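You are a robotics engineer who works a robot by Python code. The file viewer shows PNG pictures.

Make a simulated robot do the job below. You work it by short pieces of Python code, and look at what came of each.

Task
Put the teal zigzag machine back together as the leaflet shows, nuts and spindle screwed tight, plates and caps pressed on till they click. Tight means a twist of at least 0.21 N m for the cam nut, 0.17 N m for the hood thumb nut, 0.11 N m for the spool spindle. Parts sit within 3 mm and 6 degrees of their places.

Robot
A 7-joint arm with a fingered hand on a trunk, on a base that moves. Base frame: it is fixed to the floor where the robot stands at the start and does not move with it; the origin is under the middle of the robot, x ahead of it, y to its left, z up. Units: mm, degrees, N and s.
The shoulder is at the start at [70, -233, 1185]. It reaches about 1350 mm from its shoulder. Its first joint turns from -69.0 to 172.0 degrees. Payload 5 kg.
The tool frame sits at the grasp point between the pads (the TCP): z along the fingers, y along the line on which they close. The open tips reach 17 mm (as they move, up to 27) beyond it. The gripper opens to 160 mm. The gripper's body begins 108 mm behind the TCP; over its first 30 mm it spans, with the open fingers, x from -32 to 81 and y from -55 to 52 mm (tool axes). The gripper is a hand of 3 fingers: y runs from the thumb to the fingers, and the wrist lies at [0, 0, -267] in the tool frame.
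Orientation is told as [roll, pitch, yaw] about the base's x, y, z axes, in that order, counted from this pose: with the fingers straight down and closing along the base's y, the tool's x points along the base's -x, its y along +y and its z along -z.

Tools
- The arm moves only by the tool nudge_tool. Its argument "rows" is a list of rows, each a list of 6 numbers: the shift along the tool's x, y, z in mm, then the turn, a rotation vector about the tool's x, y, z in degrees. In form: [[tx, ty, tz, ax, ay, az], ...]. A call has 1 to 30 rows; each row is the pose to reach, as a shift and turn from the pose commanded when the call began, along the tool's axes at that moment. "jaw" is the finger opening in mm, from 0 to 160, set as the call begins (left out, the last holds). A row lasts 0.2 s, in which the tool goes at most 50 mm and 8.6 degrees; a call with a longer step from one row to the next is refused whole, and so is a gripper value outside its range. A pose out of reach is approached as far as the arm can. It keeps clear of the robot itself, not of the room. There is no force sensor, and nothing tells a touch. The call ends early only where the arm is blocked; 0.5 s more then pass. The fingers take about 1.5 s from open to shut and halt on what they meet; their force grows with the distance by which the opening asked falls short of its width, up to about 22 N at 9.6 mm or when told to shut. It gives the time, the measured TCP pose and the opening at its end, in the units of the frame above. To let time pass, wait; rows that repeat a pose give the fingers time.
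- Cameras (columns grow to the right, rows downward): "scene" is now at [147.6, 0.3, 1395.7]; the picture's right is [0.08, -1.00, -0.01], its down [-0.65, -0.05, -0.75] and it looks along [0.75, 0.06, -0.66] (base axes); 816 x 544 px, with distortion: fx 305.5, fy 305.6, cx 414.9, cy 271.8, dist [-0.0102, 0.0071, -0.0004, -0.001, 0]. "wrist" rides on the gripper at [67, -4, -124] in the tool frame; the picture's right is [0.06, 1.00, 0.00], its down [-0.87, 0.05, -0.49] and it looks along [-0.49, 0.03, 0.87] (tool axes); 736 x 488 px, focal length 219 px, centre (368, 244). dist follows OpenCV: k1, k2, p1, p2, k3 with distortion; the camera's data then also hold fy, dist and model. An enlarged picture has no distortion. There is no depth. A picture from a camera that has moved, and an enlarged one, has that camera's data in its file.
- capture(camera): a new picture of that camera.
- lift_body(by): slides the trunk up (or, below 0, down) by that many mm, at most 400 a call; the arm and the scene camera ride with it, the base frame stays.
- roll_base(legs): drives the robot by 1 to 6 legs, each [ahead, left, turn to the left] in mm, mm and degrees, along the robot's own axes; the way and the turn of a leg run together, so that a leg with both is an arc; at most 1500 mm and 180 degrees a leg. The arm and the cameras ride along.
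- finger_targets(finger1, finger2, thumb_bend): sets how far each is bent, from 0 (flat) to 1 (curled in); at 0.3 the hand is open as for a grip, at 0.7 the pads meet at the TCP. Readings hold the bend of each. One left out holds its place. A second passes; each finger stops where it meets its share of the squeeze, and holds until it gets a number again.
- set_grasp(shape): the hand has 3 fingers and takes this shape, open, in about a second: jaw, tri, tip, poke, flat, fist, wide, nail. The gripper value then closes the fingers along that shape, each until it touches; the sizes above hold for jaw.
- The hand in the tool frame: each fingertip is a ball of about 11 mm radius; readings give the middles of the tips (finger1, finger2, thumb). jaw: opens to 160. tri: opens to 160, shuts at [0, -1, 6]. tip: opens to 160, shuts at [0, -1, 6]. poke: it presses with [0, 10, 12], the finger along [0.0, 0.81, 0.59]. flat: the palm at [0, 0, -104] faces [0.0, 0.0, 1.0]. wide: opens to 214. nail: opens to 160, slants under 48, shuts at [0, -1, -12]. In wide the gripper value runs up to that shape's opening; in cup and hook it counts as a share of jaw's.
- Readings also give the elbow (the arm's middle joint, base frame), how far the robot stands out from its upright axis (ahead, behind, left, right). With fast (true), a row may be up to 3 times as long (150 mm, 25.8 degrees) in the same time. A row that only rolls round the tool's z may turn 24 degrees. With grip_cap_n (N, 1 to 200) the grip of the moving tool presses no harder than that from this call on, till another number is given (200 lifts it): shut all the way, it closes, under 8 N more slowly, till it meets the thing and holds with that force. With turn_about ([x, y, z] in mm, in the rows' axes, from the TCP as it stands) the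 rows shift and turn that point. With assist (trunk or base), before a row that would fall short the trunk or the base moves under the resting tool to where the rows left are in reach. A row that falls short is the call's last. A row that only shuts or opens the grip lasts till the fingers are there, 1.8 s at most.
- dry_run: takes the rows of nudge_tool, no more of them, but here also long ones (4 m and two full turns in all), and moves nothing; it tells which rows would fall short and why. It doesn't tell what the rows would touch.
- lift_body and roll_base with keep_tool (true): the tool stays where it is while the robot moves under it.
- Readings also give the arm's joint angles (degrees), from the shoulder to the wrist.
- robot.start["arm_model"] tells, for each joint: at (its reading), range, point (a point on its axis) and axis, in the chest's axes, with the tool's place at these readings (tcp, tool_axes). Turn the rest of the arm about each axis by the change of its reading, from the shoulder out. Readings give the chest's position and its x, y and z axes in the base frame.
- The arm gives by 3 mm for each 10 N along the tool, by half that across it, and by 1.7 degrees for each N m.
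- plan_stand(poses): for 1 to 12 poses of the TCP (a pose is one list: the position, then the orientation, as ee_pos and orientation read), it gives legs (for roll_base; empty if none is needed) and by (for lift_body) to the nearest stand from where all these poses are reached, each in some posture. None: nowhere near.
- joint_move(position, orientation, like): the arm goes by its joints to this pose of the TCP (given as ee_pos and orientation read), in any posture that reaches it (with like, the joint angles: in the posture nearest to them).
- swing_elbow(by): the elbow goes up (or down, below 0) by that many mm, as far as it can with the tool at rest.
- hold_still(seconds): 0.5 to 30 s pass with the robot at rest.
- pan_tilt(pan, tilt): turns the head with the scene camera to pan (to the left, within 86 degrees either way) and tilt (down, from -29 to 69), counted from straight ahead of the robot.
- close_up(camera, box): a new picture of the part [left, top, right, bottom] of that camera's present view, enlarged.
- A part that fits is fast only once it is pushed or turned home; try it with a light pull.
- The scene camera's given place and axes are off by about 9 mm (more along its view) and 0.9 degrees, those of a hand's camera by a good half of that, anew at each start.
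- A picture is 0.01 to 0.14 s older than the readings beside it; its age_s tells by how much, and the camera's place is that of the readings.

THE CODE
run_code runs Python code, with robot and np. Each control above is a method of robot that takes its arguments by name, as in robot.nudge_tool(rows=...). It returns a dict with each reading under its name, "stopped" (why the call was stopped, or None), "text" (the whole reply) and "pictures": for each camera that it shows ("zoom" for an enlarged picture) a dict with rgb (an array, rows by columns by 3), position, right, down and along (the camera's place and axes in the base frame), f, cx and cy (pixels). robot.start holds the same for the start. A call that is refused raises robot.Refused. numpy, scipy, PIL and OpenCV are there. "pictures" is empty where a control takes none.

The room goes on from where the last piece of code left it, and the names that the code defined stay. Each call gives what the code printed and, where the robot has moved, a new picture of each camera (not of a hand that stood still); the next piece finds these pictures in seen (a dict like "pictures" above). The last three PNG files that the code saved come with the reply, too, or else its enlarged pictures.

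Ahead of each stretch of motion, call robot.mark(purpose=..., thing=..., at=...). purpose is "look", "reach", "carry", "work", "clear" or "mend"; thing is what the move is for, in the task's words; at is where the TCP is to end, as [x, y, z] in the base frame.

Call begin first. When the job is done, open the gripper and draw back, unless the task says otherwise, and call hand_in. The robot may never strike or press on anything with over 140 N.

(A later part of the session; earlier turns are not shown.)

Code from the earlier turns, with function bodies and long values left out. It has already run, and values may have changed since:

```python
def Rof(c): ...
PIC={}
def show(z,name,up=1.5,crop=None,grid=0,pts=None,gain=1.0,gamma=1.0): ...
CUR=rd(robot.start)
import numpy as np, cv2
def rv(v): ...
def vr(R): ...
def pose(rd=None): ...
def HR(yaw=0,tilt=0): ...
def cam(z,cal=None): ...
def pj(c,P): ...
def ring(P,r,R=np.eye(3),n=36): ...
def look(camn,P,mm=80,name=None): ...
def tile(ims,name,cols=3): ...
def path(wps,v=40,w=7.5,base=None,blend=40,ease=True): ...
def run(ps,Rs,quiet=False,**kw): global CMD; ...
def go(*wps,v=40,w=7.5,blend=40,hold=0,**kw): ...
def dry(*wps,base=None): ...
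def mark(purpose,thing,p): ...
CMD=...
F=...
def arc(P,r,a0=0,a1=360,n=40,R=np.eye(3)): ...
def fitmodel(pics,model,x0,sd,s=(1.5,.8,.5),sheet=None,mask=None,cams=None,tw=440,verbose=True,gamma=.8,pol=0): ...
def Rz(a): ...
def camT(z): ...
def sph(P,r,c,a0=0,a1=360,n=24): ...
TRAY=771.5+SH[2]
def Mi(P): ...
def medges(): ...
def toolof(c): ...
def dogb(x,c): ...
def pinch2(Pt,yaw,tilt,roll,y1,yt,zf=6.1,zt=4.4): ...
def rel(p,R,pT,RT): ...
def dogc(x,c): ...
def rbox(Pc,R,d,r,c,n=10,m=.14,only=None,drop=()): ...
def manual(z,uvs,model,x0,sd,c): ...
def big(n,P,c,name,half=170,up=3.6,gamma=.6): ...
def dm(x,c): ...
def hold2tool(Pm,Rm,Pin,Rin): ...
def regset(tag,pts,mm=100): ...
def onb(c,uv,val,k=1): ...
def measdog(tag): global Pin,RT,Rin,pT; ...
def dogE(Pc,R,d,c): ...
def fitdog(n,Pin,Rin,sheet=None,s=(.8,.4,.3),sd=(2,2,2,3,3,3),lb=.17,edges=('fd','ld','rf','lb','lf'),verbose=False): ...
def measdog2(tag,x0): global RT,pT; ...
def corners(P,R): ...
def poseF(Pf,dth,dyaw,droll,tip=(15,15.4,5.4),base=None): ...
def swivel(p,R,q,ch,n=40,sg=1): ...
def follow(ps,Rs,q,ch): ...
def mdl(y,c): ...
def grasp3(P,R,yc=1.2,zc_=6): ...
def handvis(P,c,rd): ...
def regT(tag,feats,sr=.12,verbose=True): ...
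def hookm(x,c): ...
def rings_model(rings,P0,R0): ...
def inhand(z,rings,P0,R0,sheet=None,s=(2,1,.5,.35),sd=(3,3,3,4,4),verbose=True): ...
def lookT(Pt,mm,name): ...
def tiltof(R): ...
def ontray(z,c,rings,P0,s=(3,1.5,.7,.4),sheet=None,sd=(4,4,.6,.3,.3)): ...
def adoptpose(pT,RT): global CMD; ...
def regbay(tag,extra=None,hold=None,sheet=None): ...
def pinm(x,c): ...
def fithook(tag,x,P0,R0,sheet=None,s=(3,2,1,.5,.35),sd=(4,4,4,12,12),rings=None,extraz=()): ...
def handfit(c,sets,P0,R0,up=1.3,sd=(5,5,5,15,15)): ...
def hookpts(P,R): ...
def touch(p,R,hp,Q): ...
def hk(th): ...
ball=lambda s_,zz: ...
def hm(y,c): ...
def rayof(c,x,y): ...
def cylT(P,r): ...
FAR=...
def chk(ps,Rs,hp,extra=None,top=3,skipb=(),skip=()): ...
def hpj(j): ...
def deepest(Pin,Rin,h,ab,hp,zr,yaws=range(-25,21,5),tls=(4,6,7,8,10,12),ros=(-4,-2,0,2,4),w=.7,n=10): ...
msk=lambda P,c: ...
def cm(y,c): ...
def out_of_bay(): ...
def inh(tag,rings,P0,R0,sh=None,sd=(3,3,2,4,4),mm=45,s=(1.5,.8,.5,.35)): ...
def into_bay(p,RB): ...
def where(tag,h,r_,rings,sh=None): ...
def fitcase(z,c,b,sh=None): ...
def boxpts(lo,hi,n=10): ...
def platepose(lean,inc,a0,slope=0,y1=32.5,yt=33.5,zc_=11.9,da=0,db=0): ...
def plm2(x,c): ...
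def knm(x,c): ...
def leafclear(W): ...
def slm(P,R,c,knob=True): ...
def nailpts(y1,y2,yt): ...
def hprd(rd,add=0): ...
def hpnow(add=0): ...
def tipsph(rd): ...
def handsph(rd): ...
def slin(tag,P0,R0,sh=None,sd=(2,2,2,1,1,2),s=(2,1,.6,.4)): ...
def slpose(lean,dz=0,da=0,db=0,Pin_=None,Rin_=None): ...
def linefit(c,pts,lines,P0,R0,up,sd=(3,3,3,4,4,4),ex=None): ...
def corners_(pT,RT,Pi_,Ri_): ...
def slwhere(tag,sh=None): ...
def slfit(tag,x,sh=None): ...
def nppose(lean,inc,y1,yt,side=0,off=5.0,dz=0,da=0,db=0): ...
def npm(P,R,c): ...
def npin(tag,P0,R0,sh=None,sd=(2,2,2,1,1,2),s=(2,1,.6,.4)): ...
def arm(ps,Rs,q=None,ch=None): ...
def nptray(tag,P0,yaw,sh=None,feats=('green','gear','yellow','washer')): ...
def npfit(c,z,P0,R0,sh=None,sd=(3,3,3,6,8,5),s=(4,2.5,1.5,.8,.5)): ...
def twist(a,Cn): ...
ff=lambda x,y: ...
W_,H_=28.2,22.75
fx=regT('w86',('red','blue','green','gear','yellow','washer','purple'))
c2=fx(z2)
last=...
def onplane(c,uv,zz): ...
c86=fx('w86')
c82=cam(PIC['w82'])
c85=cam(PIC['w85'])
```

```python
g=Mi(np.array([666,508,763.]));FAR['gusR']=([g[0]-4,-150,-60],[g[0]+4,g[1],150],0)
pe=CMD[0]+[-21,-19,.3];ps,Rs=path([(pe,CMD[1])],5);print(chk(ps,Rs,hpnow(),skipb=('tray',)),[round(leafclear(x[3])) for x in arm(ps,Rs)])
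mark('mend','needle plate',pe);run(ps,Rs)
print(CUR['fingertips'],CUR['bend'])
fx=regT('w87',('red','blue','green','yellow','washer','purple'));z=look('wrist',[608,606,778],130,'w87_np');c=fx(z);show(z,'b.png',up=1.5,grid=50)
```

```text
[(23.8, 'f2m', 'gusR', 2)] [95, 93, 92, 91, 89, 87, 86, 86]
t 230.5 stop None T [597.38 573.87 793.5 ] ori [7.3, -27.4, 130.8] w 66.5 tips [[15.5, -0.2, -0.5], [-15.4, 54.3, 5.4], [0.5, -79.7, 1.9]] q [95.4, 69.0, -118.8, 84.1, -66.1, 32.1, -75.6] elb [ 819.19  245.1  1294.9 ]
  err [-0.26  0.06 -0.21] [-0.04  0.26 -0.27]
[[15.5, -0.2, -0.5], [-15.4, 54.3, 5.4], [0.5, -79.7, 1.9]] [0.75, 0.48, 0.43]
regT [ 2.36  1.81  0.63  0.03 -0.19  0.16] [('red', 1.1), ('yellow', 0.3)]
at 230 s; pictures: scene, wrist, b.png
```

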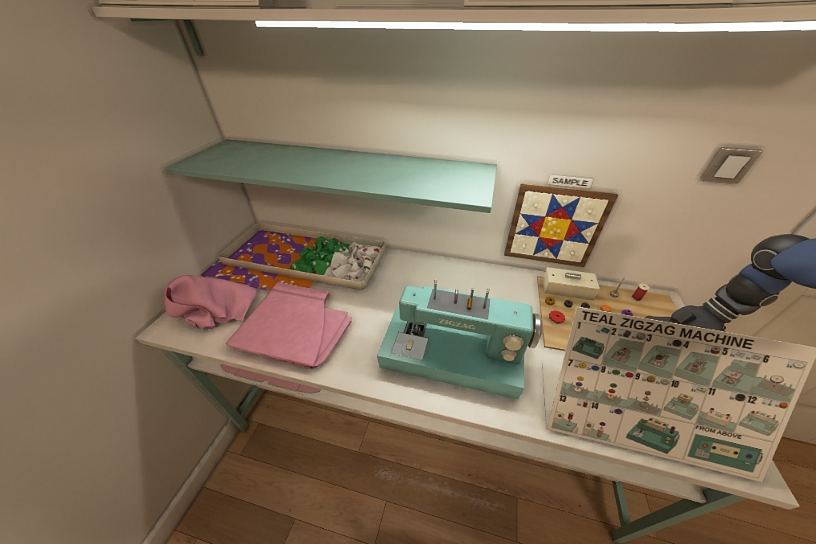

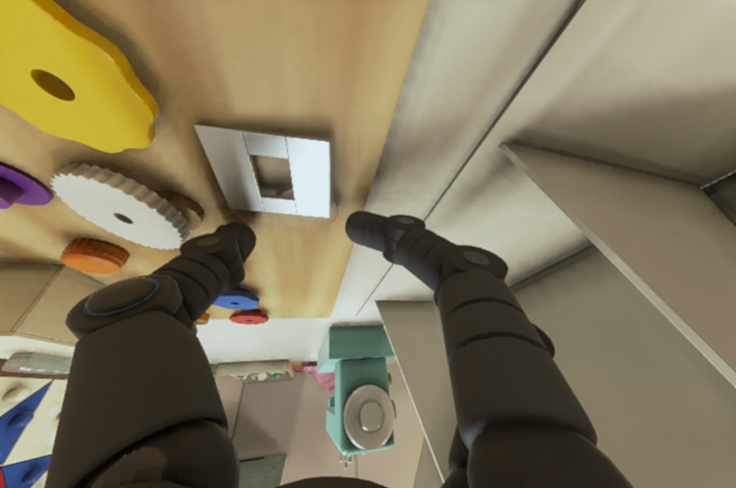

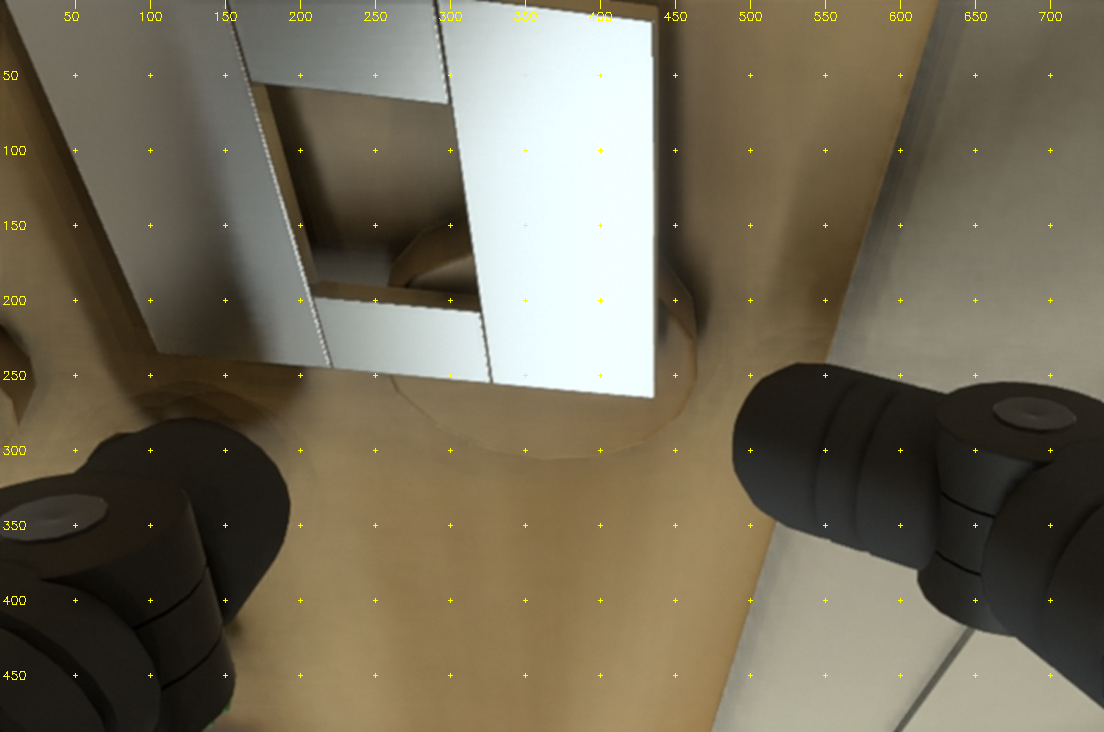

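```python
z=look('wrist',[622,622,775],125,'w87_b');c=fx(z)
sh=[];P_,R_,pT,RT=npfit(c,z,np.array([628,625,776.]),Rz(-86)@rv([-12,4,0]),sh,s=(5,3,2,1,.6,.4));tile(sh,'a.png')
print('normal',R_[:,2],'corners z',[round((P_+R_@[a*W_,b*H_,-3])[2]-TRAY,1) for a in(-1,1) for b in(-1,1)],'yaw',np.degrees(np.arctan2(R_[1,0],R_[0,0])))
show(z,'b.png',up=2,grid=50,gamma=.7,pts=[pj(c,ring([607,608,774.4],18,n=40))])
```

```text
fit [-0.72  1.15 -0.74  7.08 -9.06  2.65] inl ['81/106']
plate [627.28 626.15 775.26] [ -7.36  -0.22 -82.56] tips [array([ 47.6, -22.3,   5.9]), array([104.2, -47.5,  13.9]), array([-30.4, -43.9,   6. ])] tipz [np.float64(18.3), np.float64(32.9), np.float64(14.0)]
normal [0.07 0.09 0.99] corners z [np.float64(3.4), np.float64(-0.5), np.float64(7.9), np.float64(4.0)] yaw -82.46825923795905
at 230 s; pictures: a.png, b.png
```

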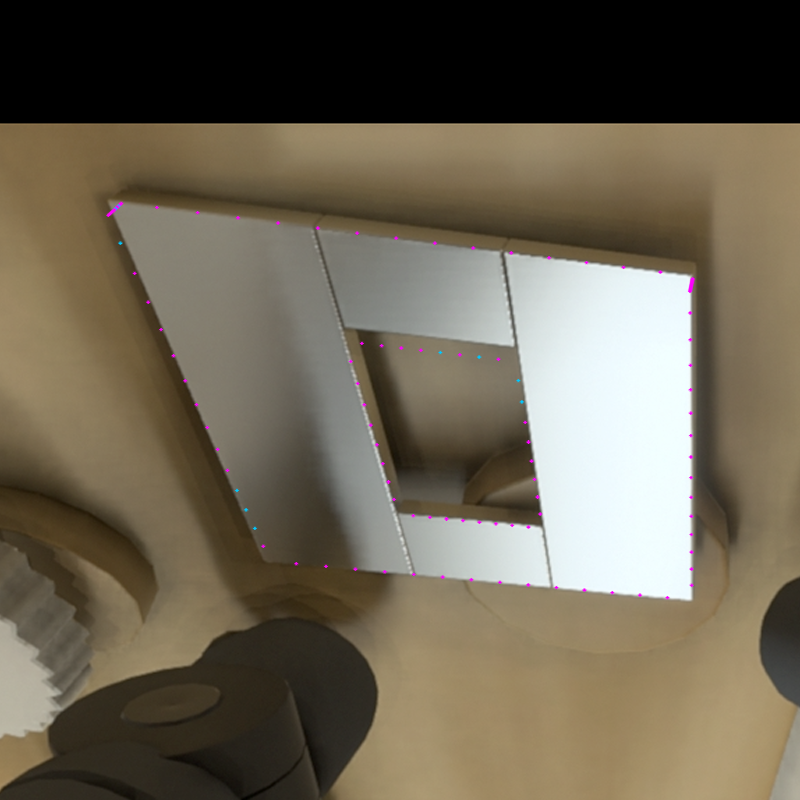

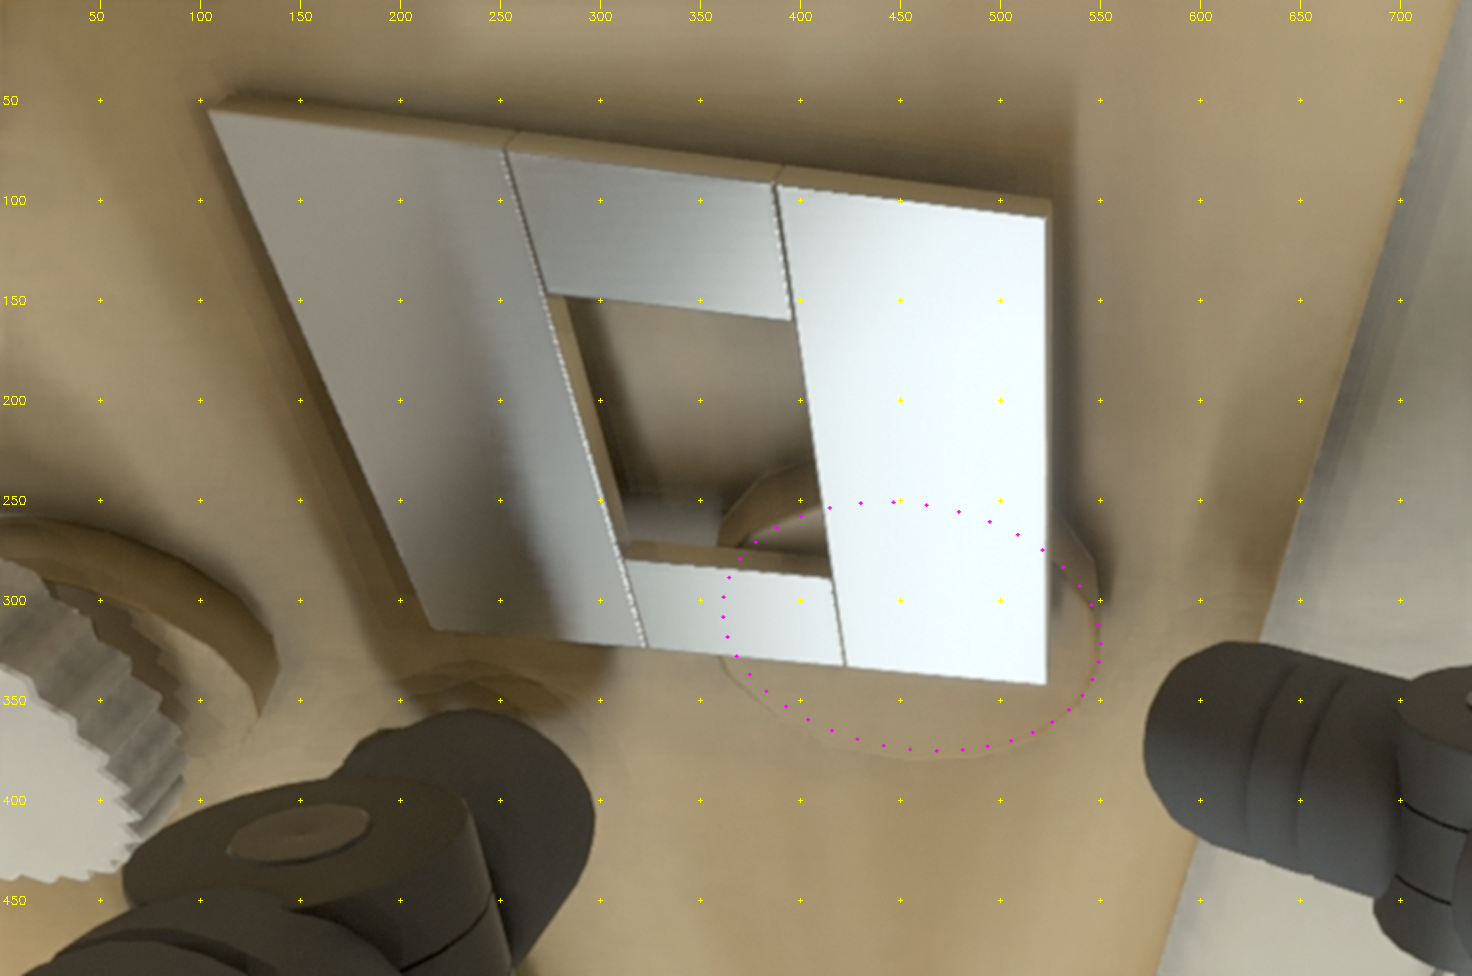

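```python
pts=[((-W_,H_,0),(209,111)),((-W_,-H_,0),(433,629)),((W_,H_,0),(1046,218)),((W_,-H_,0),(1047,685)),((-9,-12,0),(621,558)),((9,-12,0),(832,579)),((-9,12,0),(546,292)),((9,12,0),(792,321)),((W_,H_,-3),(1052,199))]
P1,R1=linefit(c,pts,[],P_,R_,2,sd=(10,10,5,15,15,15))
sh=[];P_,R_,pT,RT=npfit(c,z,P1,R1,sh,s=(.7,.5,.4));tile(sh,'a.png')
print('normal',R_[:,2],'corners',[(P_+R_@[a*W_,b*H_,-3]-[0,0,TRAY]).round(1) for a in(-1,1) for b in(-1,1)],'yaw',np.degrees(np.arctan2(R_[1,0],R_[0,0])))
y=fitmodel([z],lambda y,c:[arc(y[:3],y[3],170,290,16),arc(y[:3],y[3],35,70,6)],[606,608,774,18],[3,3,.5,1],s=(2,1,.6),cams=[c],sheet=sh,tw=600);tile(sh,'a.png')
```

```text
px [-1, -2, 1, 1, 0, -1, -1, 1, 1, -1, -1, -2, 2, 4, 1, 4, -1, 0]
fit [ 0.03  0.03  0.01  0.09  0.68 -0.23] inl ['90/113']
plate [628.46 626.11 775.38] [ -9.31   2.18 -82.76] tips [array([ 47.4, -23.6,   5. ]), array([104. , -49.1,  12.2]), array([-30.5, -45.3,   3.4])] tipz [np.float64(18.3), np.float64(32.9), np.float64(14.0)]
normal [0.12 0.09 0.99] corners [array([602.1, 651.1,   4.9]), array([646.9, 656.4,  -1.2]), array([609.3, 595.3,   8.9]), array([654.1, 600.6,   2.8])] yaw -82.6500067235339
fit [605.54 608.77 774.06  18.81] inl ['17/22']
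at 230 s; pictures: a.png
```

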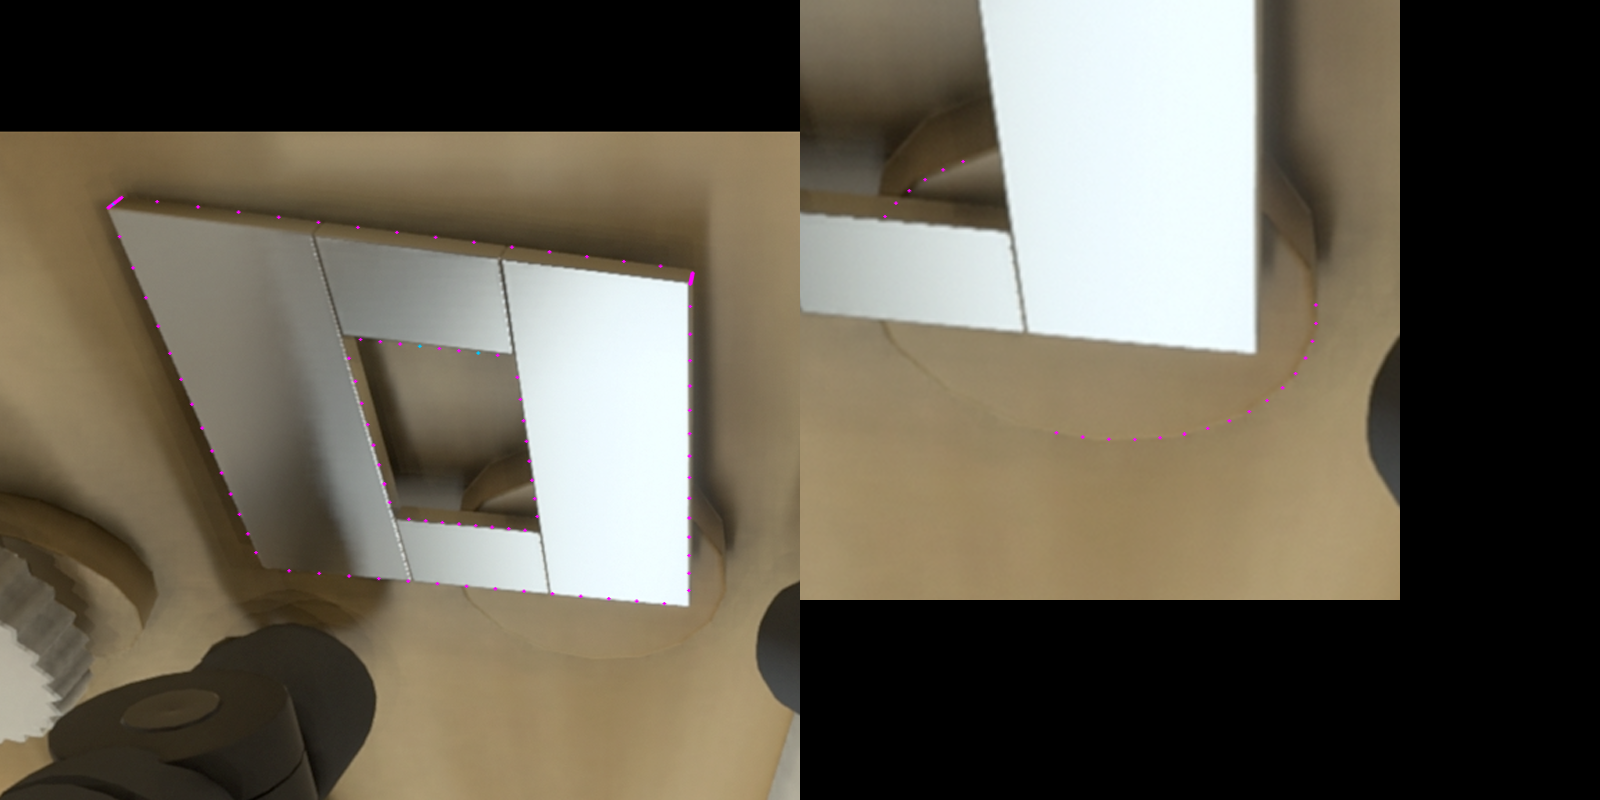

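```python
adoptpose(pT,RT)
Pp,Rp=P_.copy(),R_.copy();yawp=-82.65
Rnl=HR(yawp+270,0)@rv([-4.5,0,0])
print('tool y',Rnl[:,1])
tn=np.array([[15,35,-12],[-15,35,-12],[0,-36,-14.]])
if (Rnl@tn[2])[2]<(Rnl@tn[0])[2]+3: Rnl=HR(yawp+270,0)@rv([4.5,0,0])
pn=np.r_[Pp[:2],0]-Rnl@[0,0,-6];pn[2]=TRAY+11-(Rnl@tn[0])[2]
print(pn,[(pn+Rnl@t-[0,0,TRAY]).round(1) for t in tn])
p1=CMD[0]+[2,4,24];R1_=CMD[1]
w2=[(np.array([622,612,822.]),Rz(40)@HR(112,12)),(pn+[0,0,22],Rnl)]
ps,Rs=path(w2,30,7,base=(p1,R1_));o=arm([p1]+ps,[R1_]+Rs);print([(round(leafclear(x[3])),round(x[2])) for x in o],o[-1][0].round())
dry((p1,R1_),*w2)
```

```text
tool y [0.99 0.13 0.08]
[628.   626.05 770.36] [array([661.6, 645.5,  11. ]), array([665.5, 615.8,  11. ]), array([593.5, 621.6,  18.6])]
[(105, 15), (110, 15), (119, 14), (126, 13), (133, 12), (139, 12), (144, 12), (148, 12), (151, 12), (149, 13), (144, 15), (138, 17), (132, 16), (125, 16), (120, 15), (118, 15)] [ 106.   65. -132.   89.  -61.   11. -153.]
every row is in reach
fingertips at the last pose, as now bent (base frame): [[872.0, -197.0, 793.0], [883.0, -258.0, 781.0], [810.0, -144.0, 796.0]]
at 230 s; pictures: scene, wrist
```

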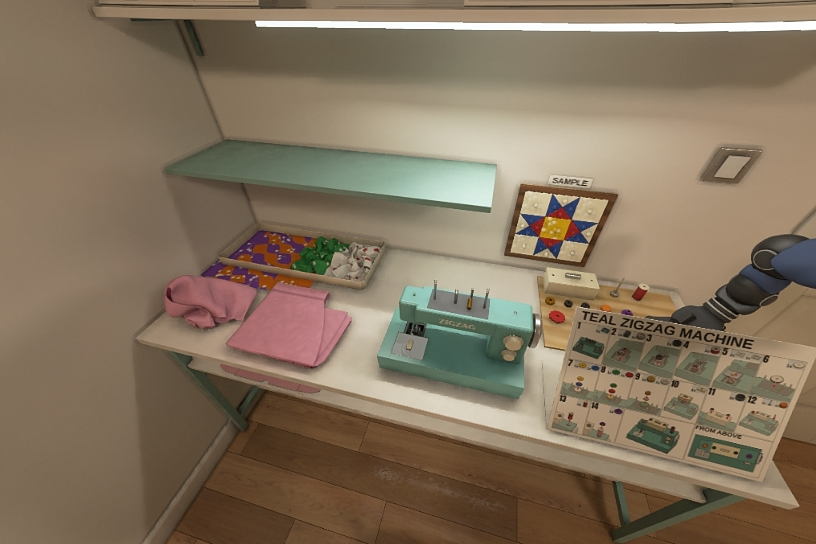

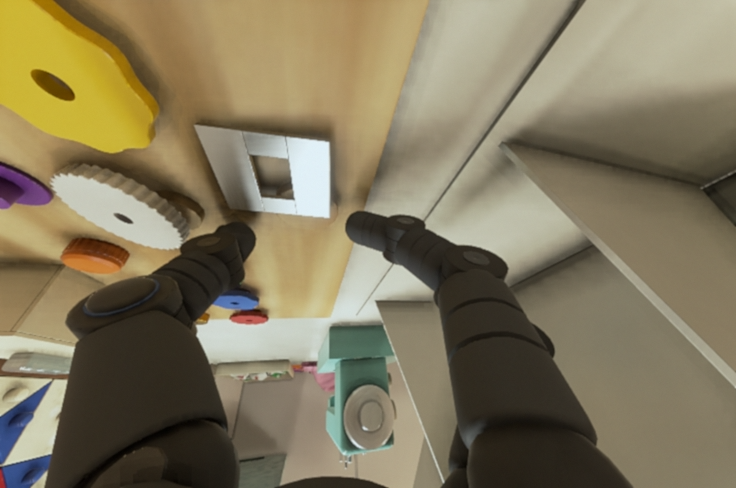

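```python
mark('reach','needle plate',pn)
go((p1,R1_),v=15)
go(w2[0],(pn+[0,0,24],Rnl),v=30,w=7,jaw=47)
print(CUR['shape'],CUR['fingertips'],CUR['bend'])
fx=regT('w88',('red','blue','green','yellow','washer','purple','nut1','nut2','spool'));z=look('wrist',Pp,130,'w88_np');c=fx(z)
sh=[];P_,R_,pT,RT=npfit(c,z,Pp,Rp,sh,sd=(3,3,2,2,2,3),s=(3,2,1,.6,.4));tile(sh,'a.png');print(pT-CMD[0],vr(RT@CMD[1].T))
```

```text
t 231.2 stop None T [599.38 578.28 817.9 ] ori [7.2, -27.4, 130.8] w 66.5 tips [[15.6, 0.5, -1.1], [-15.4, 54.3, 5.4], [0.5, -79.7, 1.9]] q [97.3, 69.4, -118.1, 84.3, -68.7, 32.4, -76.0] elb [ 822.05  241.93 1302.3 ]
  err [-1.19 -0.12  0.61] [ 0.04  0.35 -0.19]
t 234.7 stop None T [626.47 625.36 792.  ] ori [-4.9, -0.1, -141.0] w 48.0 tips [[15.6, 34.0, -11.8], [-15.5, 34.2, -12.7], [-0.1, -35.2, -13.0]] q [104.1, 65.9, -127.5, 90.3, -63.4, 9.7, -153.5] elb [ 804.48  264.13 1329.8 ]
  err [-1.53 -0.69 -2.36] [-0.15  0.38  0.05]
nail [[15.6, 34.0, -11.8], [-15.5, 34.2, -12.7], [-0.1, -35.2, -13.0]] [0.62, 0.62, 0.47]
regT [ 0.83  2.14  1.78  0.03 -0.11  0.1 ] [('blue', 0.5), ('green', 0.8), ('yellow', 0.6), ('washer', 0.5)]
fit [ 1.24 -1.84 -0.94 -0.38 -0.72 -0.12] inl ['92/114']
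plate [629.71 624.28 774.44] [-10.15   1.86 -82.81] tips [array([-13.6,  28.7,  33.5]), array([16.3, 29.2, 32. ]), array([  1.9, -40.3,  29.5])] tipz [np.float64(33.7), np.float64(34.7), np.float64(40.8)]
[-0.15 -0.99 -0.93] [-0.25  0.28 -0.  ]
at 235 s; pictures: scene, wrist, a.png
```

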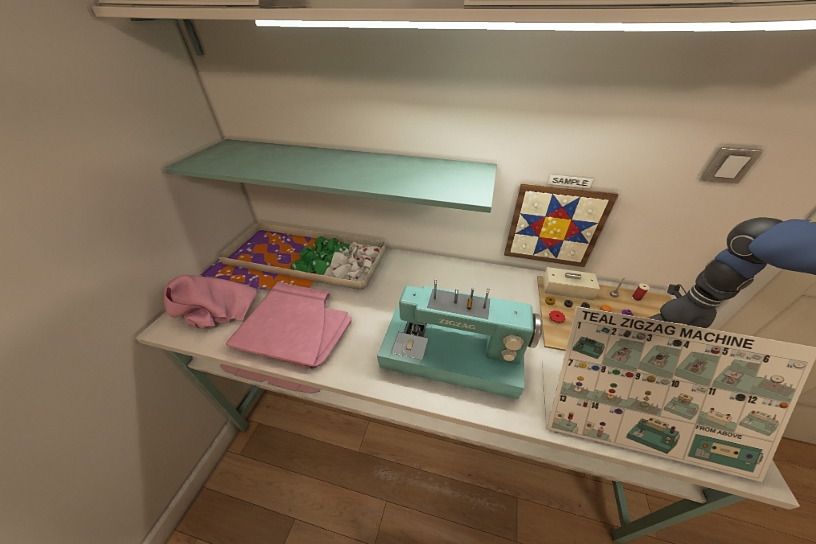

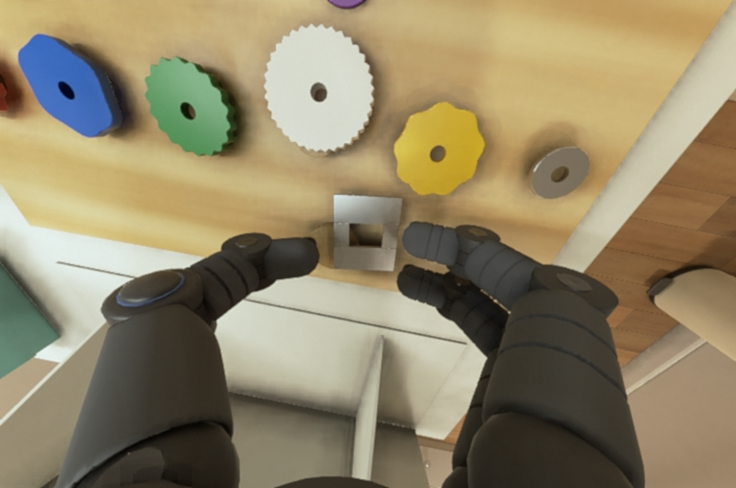

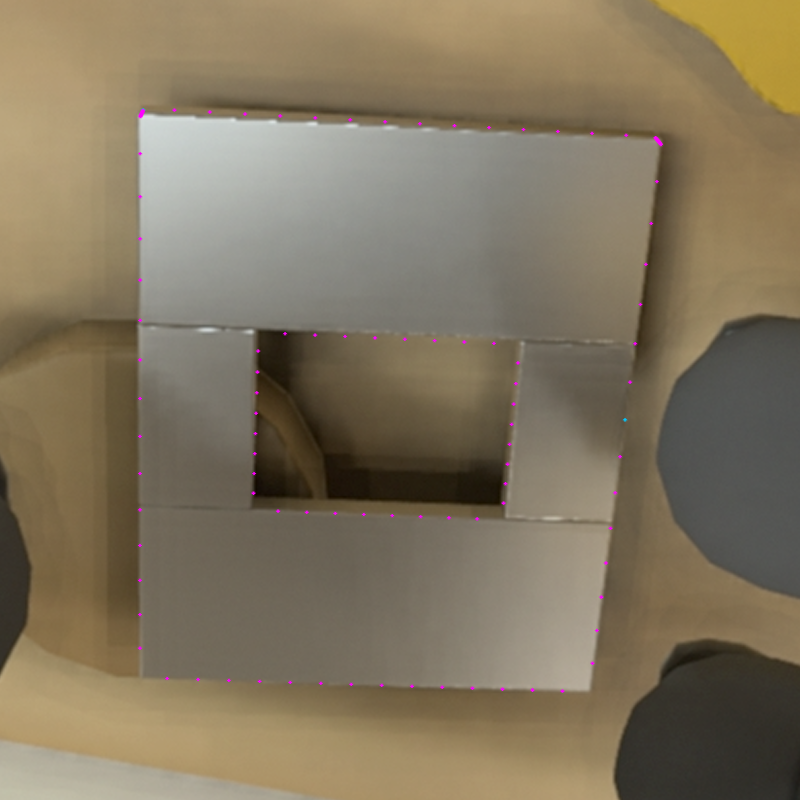

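```python
ims=[]
for k,(t,r_) in enumerate(zip(CUR['fingertips'],(10.4,10.4,11.7))):
    zz=lookT(t,42,f'w88_t{k}');cc=camT(zz);uv=pj(cc,sph(np.array(t),r_,cc,0,360,30)[0]);im=(255*np.clip((zz['rgb']/255.)**.55*1.1,0,1)).astype(np.uint8).copy()
    for x,y in uv: cv2.circle(im,(int(x),int(y)),2,(255,0,255),-1)
    ims.append(im)
tile(ims,'a.png',cols=2)
zg=look('wrist',[593,702,783],80,'w88_gear');sh=[];cg=fx(zg)
y=fitmodel([zg],rings_model([(4.2,0,'a')],np.array([593,702,783.]),np.eye(3)),np.zeros(5),(4,4,.5,.5,.5),s=(4,2,1,.5),cams=[cg],sheet=sh)
show(zg,'b.png',up=1.3,pts=[pj(cg,ring(np.array([593,702,783.])+y[:3],28,n=60)),pj(cg,ring([589,683.8,774],18,n=40))])
```

```text
fit [-0.81  0.63  0.31 -0.48  0.38] inl ['17/28']
at 235 s; pictures: a.png, b.png
```

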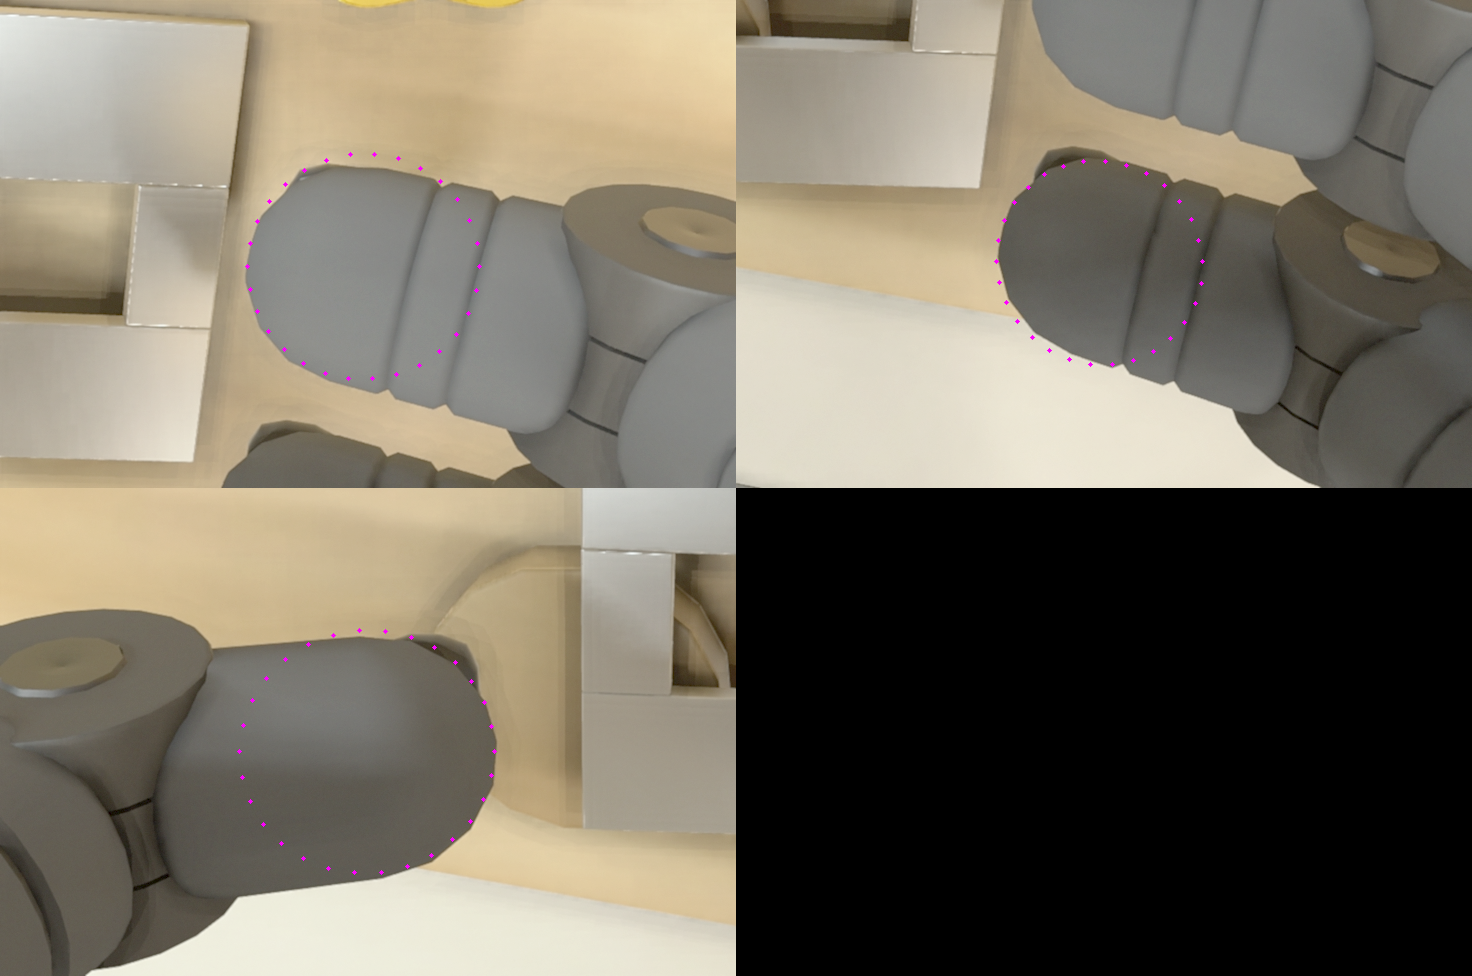

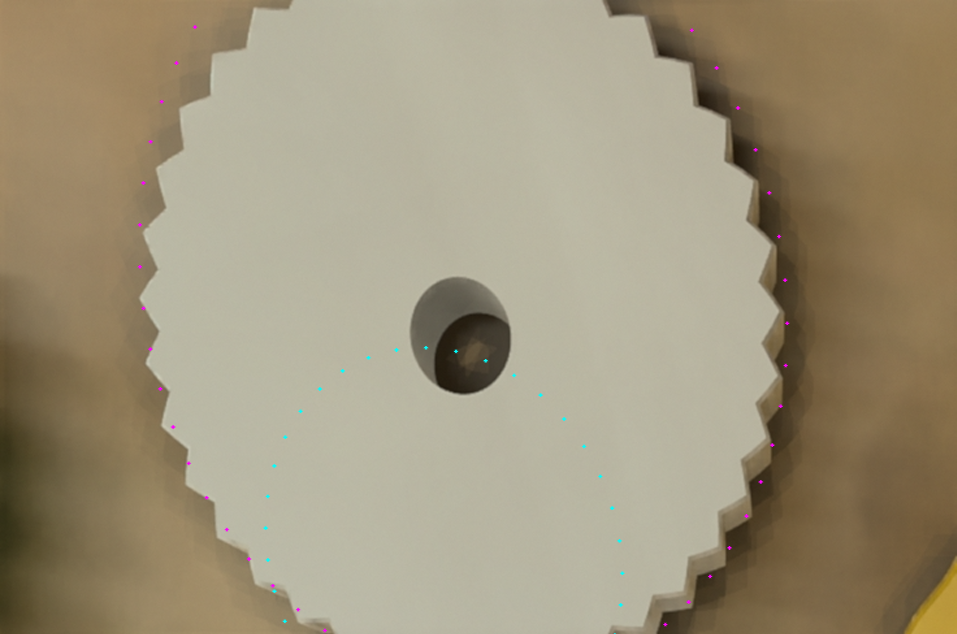

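```python
Pp,Rp=P_.copy(),R_.copy();adoptpose(pT,RT)
tn=np.array([[15,34.1,-12.2],[-15,34.1,-12.2],[0,-35.2,-13.5]])
Rnl=HR(187.2,0)@rv([4.3,0,0]);mid=(tn[0]+tn[1])/4+tn[2]/2+[0,.3,0]
pn=np.r_[Pp[:2],0]-Rnl@mid;pn[2]=TRAY+10.2-(Rnl@tn[0])[2]
print([(pn+Rnl@t-[0,0,TRAY]).round(1) for t in tn])
e0=pose()[0]-CMD[0]
go((pn+[0,0,6],Rnl),(pn,Rnl),v=8,blend=2,grip_cap_n=5)
print('extra',pose()[0]-CMD[0]-e0,CUR['fingertips'],CUR['bend'])
fx=regT('w89',('red','blue','green','yellow','washer','purple','nut1','nut2','spool'));z=look('wrist',Pp,130,'w89_np');c=fx(z)
sh=[];P_,R_,pT,RT=npfit(c,z,Pp,Rp,sh,sd=(3,3,2,2,2,3),s=(3,2,1,.6,.4));tile(sh,'a.png');print(pT-CMD[0],vr(RT@CMD[1].T))
```

```text
[array([661.8, 643.4,  10.2]), array([665.5, 613.7,  10.2]), array([595.2, 619.9,  16.7])]
t 236.0 stop None T [626.65 624.31 770.7 ] ori [-4.2, 0.1, -141.1] w 48.0 tips [[15.6, 34.0, -11.8], [-15.5, 34.2, -12.7], [0.2, -34.3, -14.4]] q [102.0, 65.6, -127.5, 90.0, -61.4, 8.2, -153.3] elb [ 802.19  268.23 1323.  ]
  err [-2.35  0.13  1.53] [ 0.11 -0.09  0.1 ]
extra [-0.97 -0.17  2.96] [[15.6, 34.0, -11.8], [-15.5, 34.2, -12.7], [0.2, -34.3, -14.4]] [0.62, 0.62, 0.46]
regT [ 0.26  1.58  0.07  0.02 -0.1   0.05] [('green', 0.2), ('yellow', 0.6), ('washer', 0.4)]
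fit [ 0.    0.24  0.21 -0.19 -0.75 -0.04] inl ['91/104']
plate [629.71 624.52 774.66] [-10.85   1.37 -82.78] tips [array([-13.6,  32.2,  11.7]), array([16.4, 32.7,  9.6]), array([  2.1, -35.9,   7.8])] tipz [np.float64(11.6), np.float64(12.4), np.float64(19.1)]
[-0.42 -0.58  1.66] [ 0.25 -0.15  0.16]
at 236 s; pictures: scene, wrist, a.png
```

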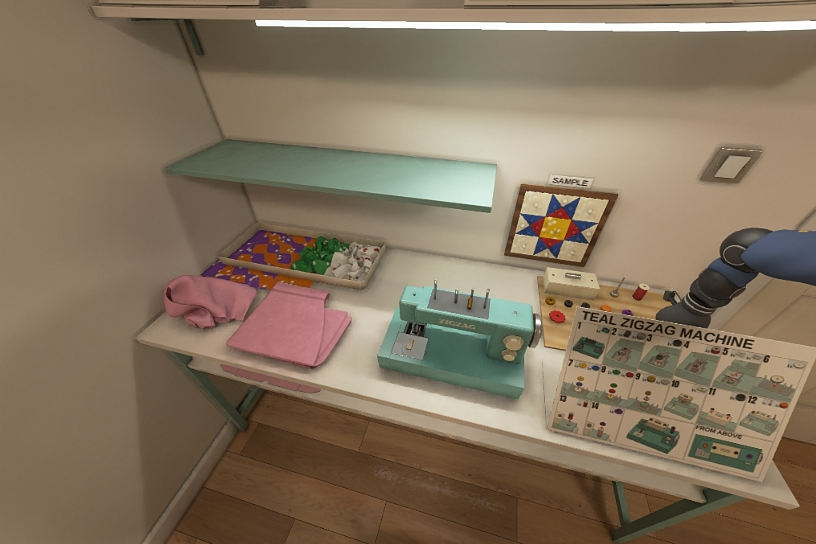

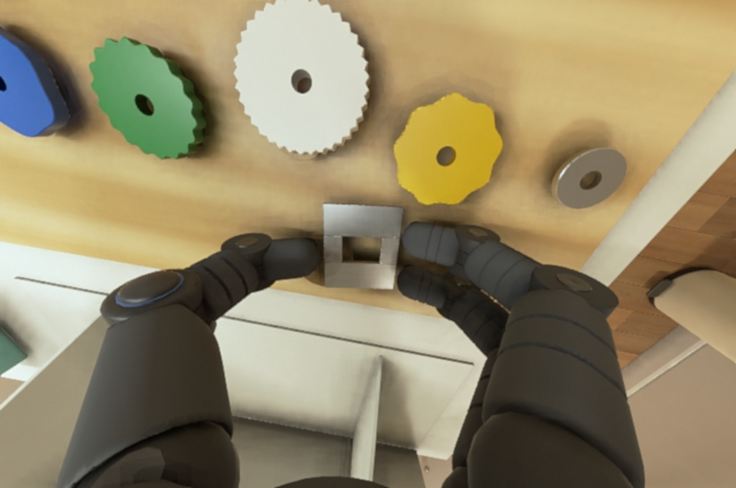

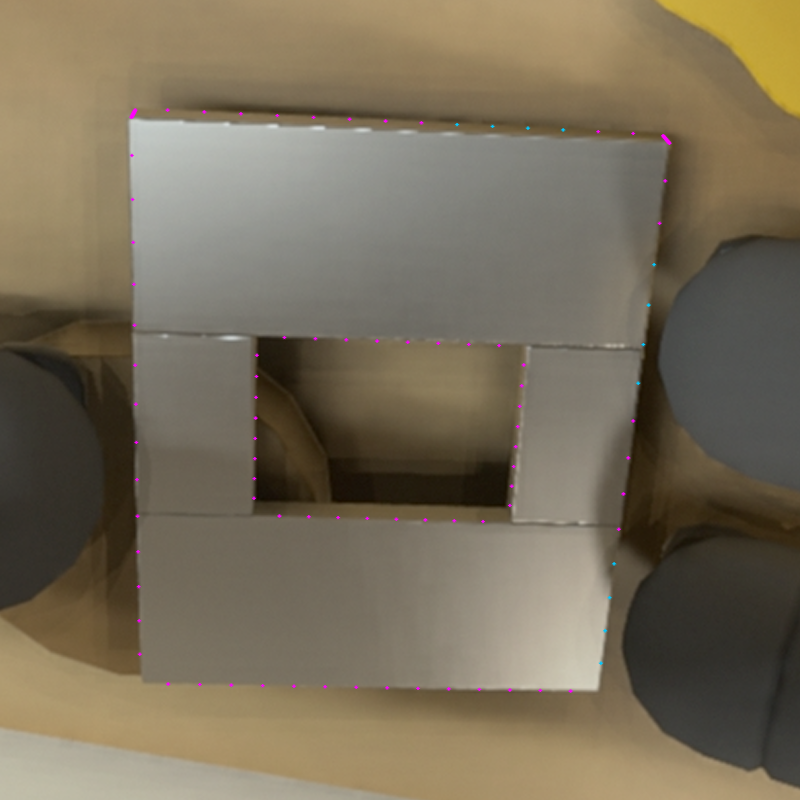

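```python
p=CMD[0]+[0,0,.7];run([p]*4,[CMD[1]]*4,jaw=0,grip_cap_n=5)
print(CUR['fingertips'],CUR['bend'])
fx=regT('w90',('green','yellow','washer'));z=look('wrist',Pp,130,'w90_np');c=fx(z)
sh=[];P_,R_,pT,RT=npfit(c,z,P_,R_,sh,sd=(3,3,2,4,4,3),s=(3,2,1,.6,.4));tile(sh,'a.png')
```

```text
t 237.5 stop None T [627.76 624.22 769.9 ] ori [-4.2, 0.1, -141.1] w 36.7 tips [[14.7, 27.9, -10.7], [-15.4, 28.7, -11.9], [-0.3, -30.7, -14.6]] q [102.0, 65.5, -127.5, 89.9, -61.4, 8.3, -153.3] elb [ 802.19  268.23 1323.  ]
  err [-1.24  0.03  0.03] [ 0.11 -0.09  0.1 ]
[[14.7, 27.9, -10.7], [-15.4, 28.7, -11.9], [-0.3, -30.7, -14.6]] [0.66, 0.66, 0.5]
regT [ 1.23  1.51  0.65  0.02 -0.14  0.17] [('green', 0.3), ('yellow', 0.7), ('washer', 0.5)]
fit [-0.68  0.06  0.67 -3.48  2.89  1.2 ] inl ['88/95']
plate [629.03 624.58 775.32] [-11.57   6.35 -81.85] tips [array([-14.3,  26.5,  11. ]), array([15.7, 27. , 10.8]), array([  0.3, -32.1,   6.2])] tipz [np.float64(11.4), np.float64(12.4), np.float64(19.4)]
at 238 s; pictures: scene, wrist, a.png
```

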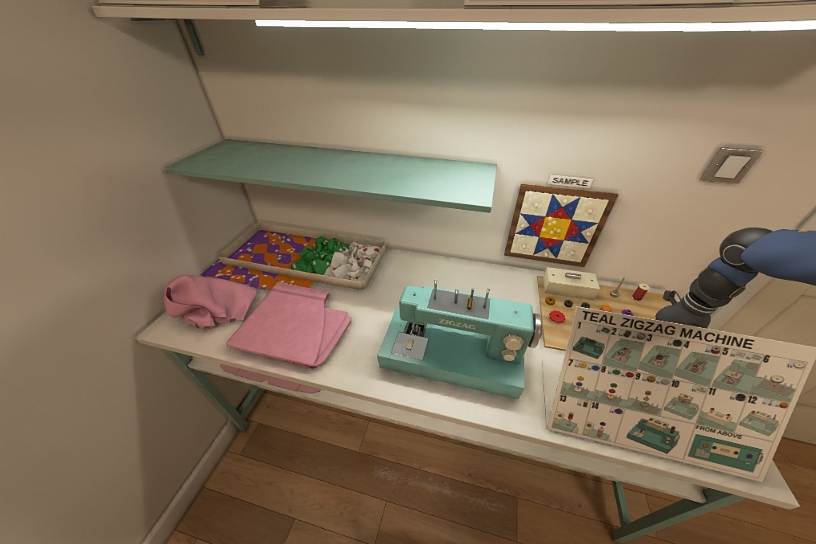

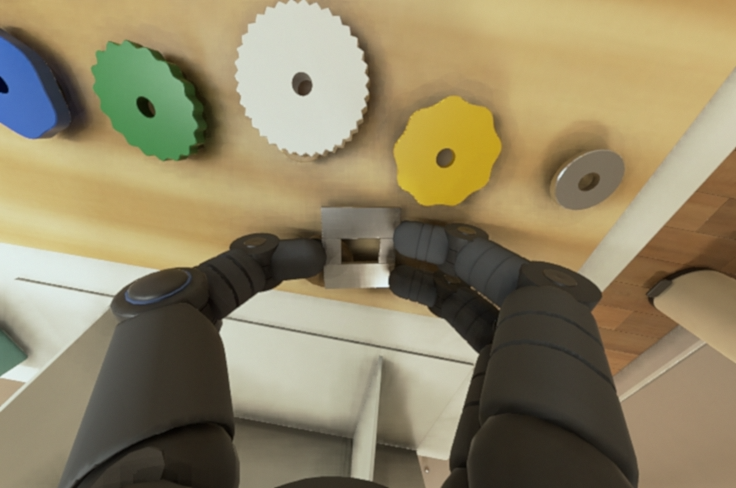

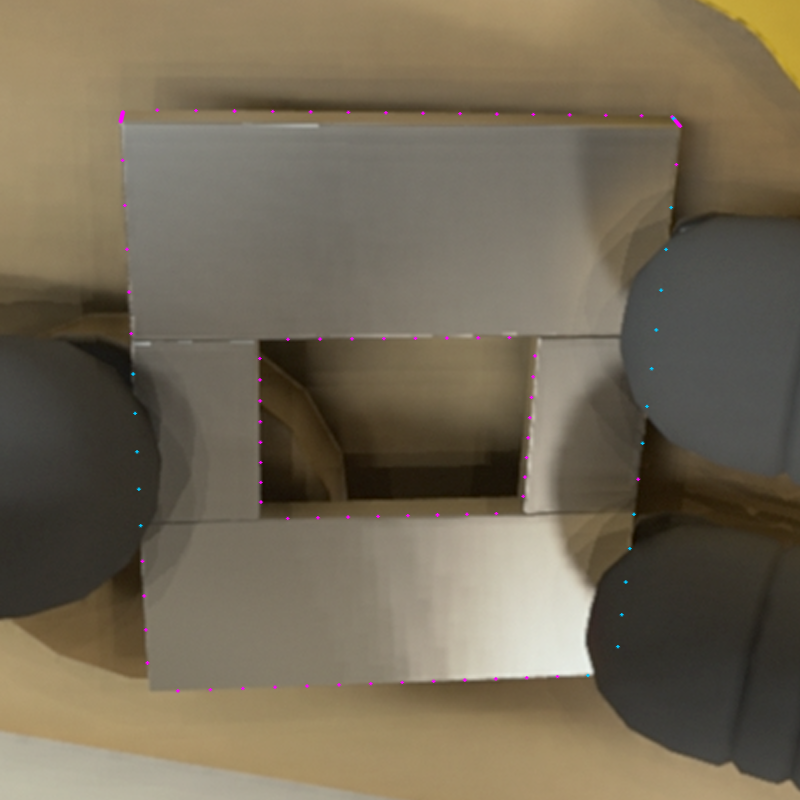

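```python
mark('carry','needle plate',[659,687,790])
go((CMD[0]+[0,0,14],CMD[1]),v=7)
print(CUR['fingertips'],CUR['bend'])
fx=regT('w91',('green','yellow','washer'));z=look('wrist',Pp+[0,0,10],130,'w91_np');c=fx(z)
sh=[];P2,R2,pT,RT=npfit(c,z,P_+[0,0,14],R_,sh,sd=(3,3,2,4,4,3),s=(3,2,1,.6,.4));tile(sh,'a.png')
```

```text
t 238.3 stop None T [627.56 622.93 783.6 ] ori [-4.1, 0.3, -141.0] w 36.0 tips [[14.7, 27.9, -10.7], [-15.4, 28.1, -12.2], [0.1, -31.3, -13.4]] q [103.1, 66.0, -127.1, 90.6, -62.7, 8.2, -153.2] elb [ 806.18  263.08 1325.1 ]
  err [-1.44 -1.25 -0.27] [ 0.32 -0.16  0.2 ]
[[14.7, 27.9, -10.7], [-15.4, 28.1, -12.2], [0.1, -31.3, -13.4]] [0.66, 0.66, 0.51]
regT [ 0.13  0.76 -0.34  0.02 -0.14  0.04] [('green', 0.3), ('yellow', 1.0), ('washer', 0.6)]
fit [-0.59 -0.53 -3.58  3.15  2.04 -0.18] inl ['95/100']
plate [628.44 624.05 785.74] [ -7.53   5.75 -82.33] tips [array([-14.7,  27.7,  11.6]), array([15.3, 27.7, 12.6]), array([  0.2, -31.5,   9.2])] tipz [np.float64(24.3), np.float64(25.6), np.float64(31.0)]
at 238 s; pictures: scene, wrist, a.png
```

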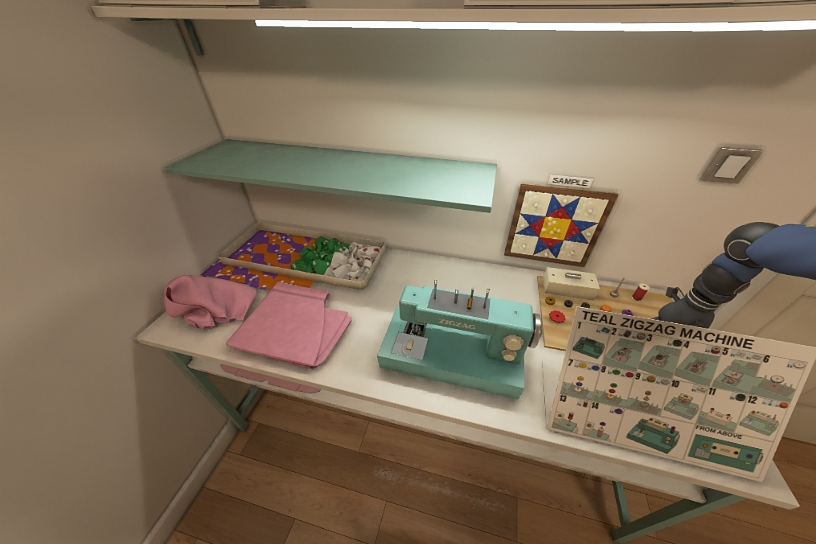

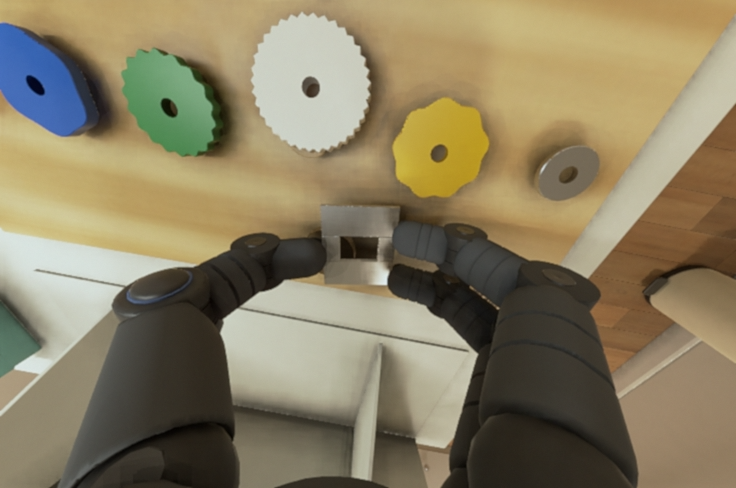

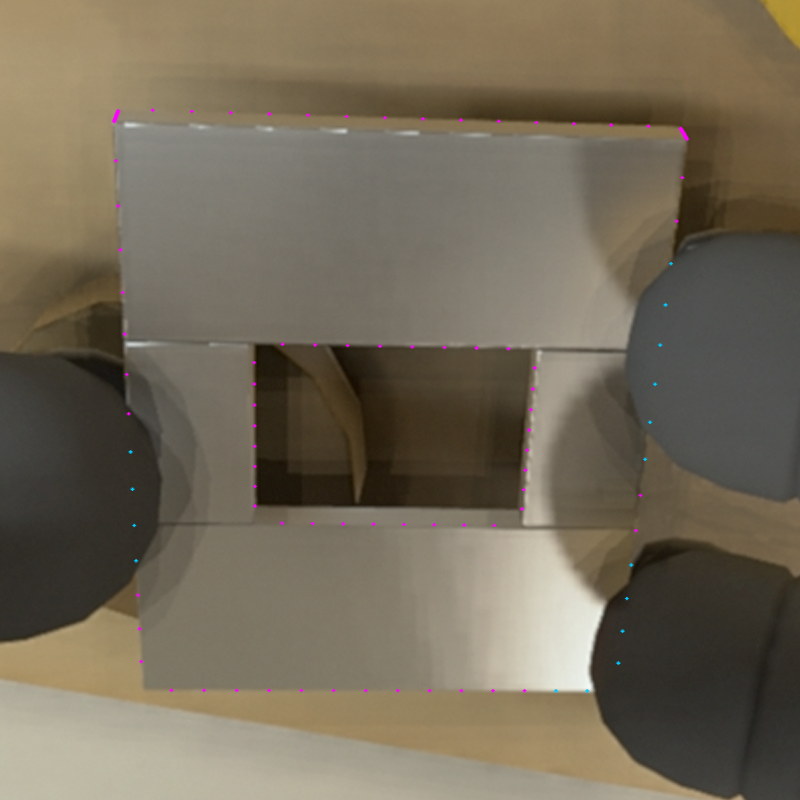

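```python
adoptpose(pT,RT);Pin=RT.T@(P2-pT);Rin=RT.T@R2
Rw=Rz(-82.4);Rt=Rw@Rin.T;Y=F['yellow'][0];pt=Y+[0,0,3-.3]-Rt@Pin
print(pt,tiltof(Rt@np.diag([1,-1,-1])))
go((CMD[0]+[3,6,9],CMD[1]),(pt+[-3,-6,9],Rt),(pt+[0,0,6],Rt),(pt,Rt),v=14,w=3,blend=6)
fx=regT('w92',('green','blue','washer','purple','spool','nut2'));z=look('wrist',Y,130,'w92_np');c=fx(z)
sh=[];P3,R3,pT,RT=npfit(c,z,Y+[0,0,3],Rw,sh,sd=(3,3,2,4,4,3),s=(3,2,1,.6,.4));tile(sh,'a.png')
```

```text
[659.56 686.73 782.68] [-4.48 -1.56]
t 240.1 stop None T [658.37 685.81 782.  ] ori [4.1, 0.5, -141.2] w 35.5 tips [[14.7, 27.9, -10.7], [-15.4, 28.1, -12.2], [0.1, -31.3, -13.4]] q [102.6, 59.3, -129.3, 82.1, -63.9, 5.8, -154.6] elb [ 764.01  309.8  1334.5 ]
  err [-1.19 -0.92 -0.68] [-0.53  0.48 -0.32]
regT [-0.15  2.25  0.44  0.07 -0.04  0.22] [('green', 1.0), ('purple', 0.9)]
fit [-0.27 -0.6  -0.87 -0.56 -0.28 -0.06] inl ['97/100']
plate [658.56 686.08 783.7 ] [ -0.66   0.17 -82.46] tips [array([-14.7,  27.8,  11.5]), array([15.3, 27.8, 12.6]), array([  0.2, -31.5,   9.1])] tipz [np.float64(26.3), np.float64(27.5), np.float64(24.6)]
at 240 s; pictures: scene, wrist, a.png
```

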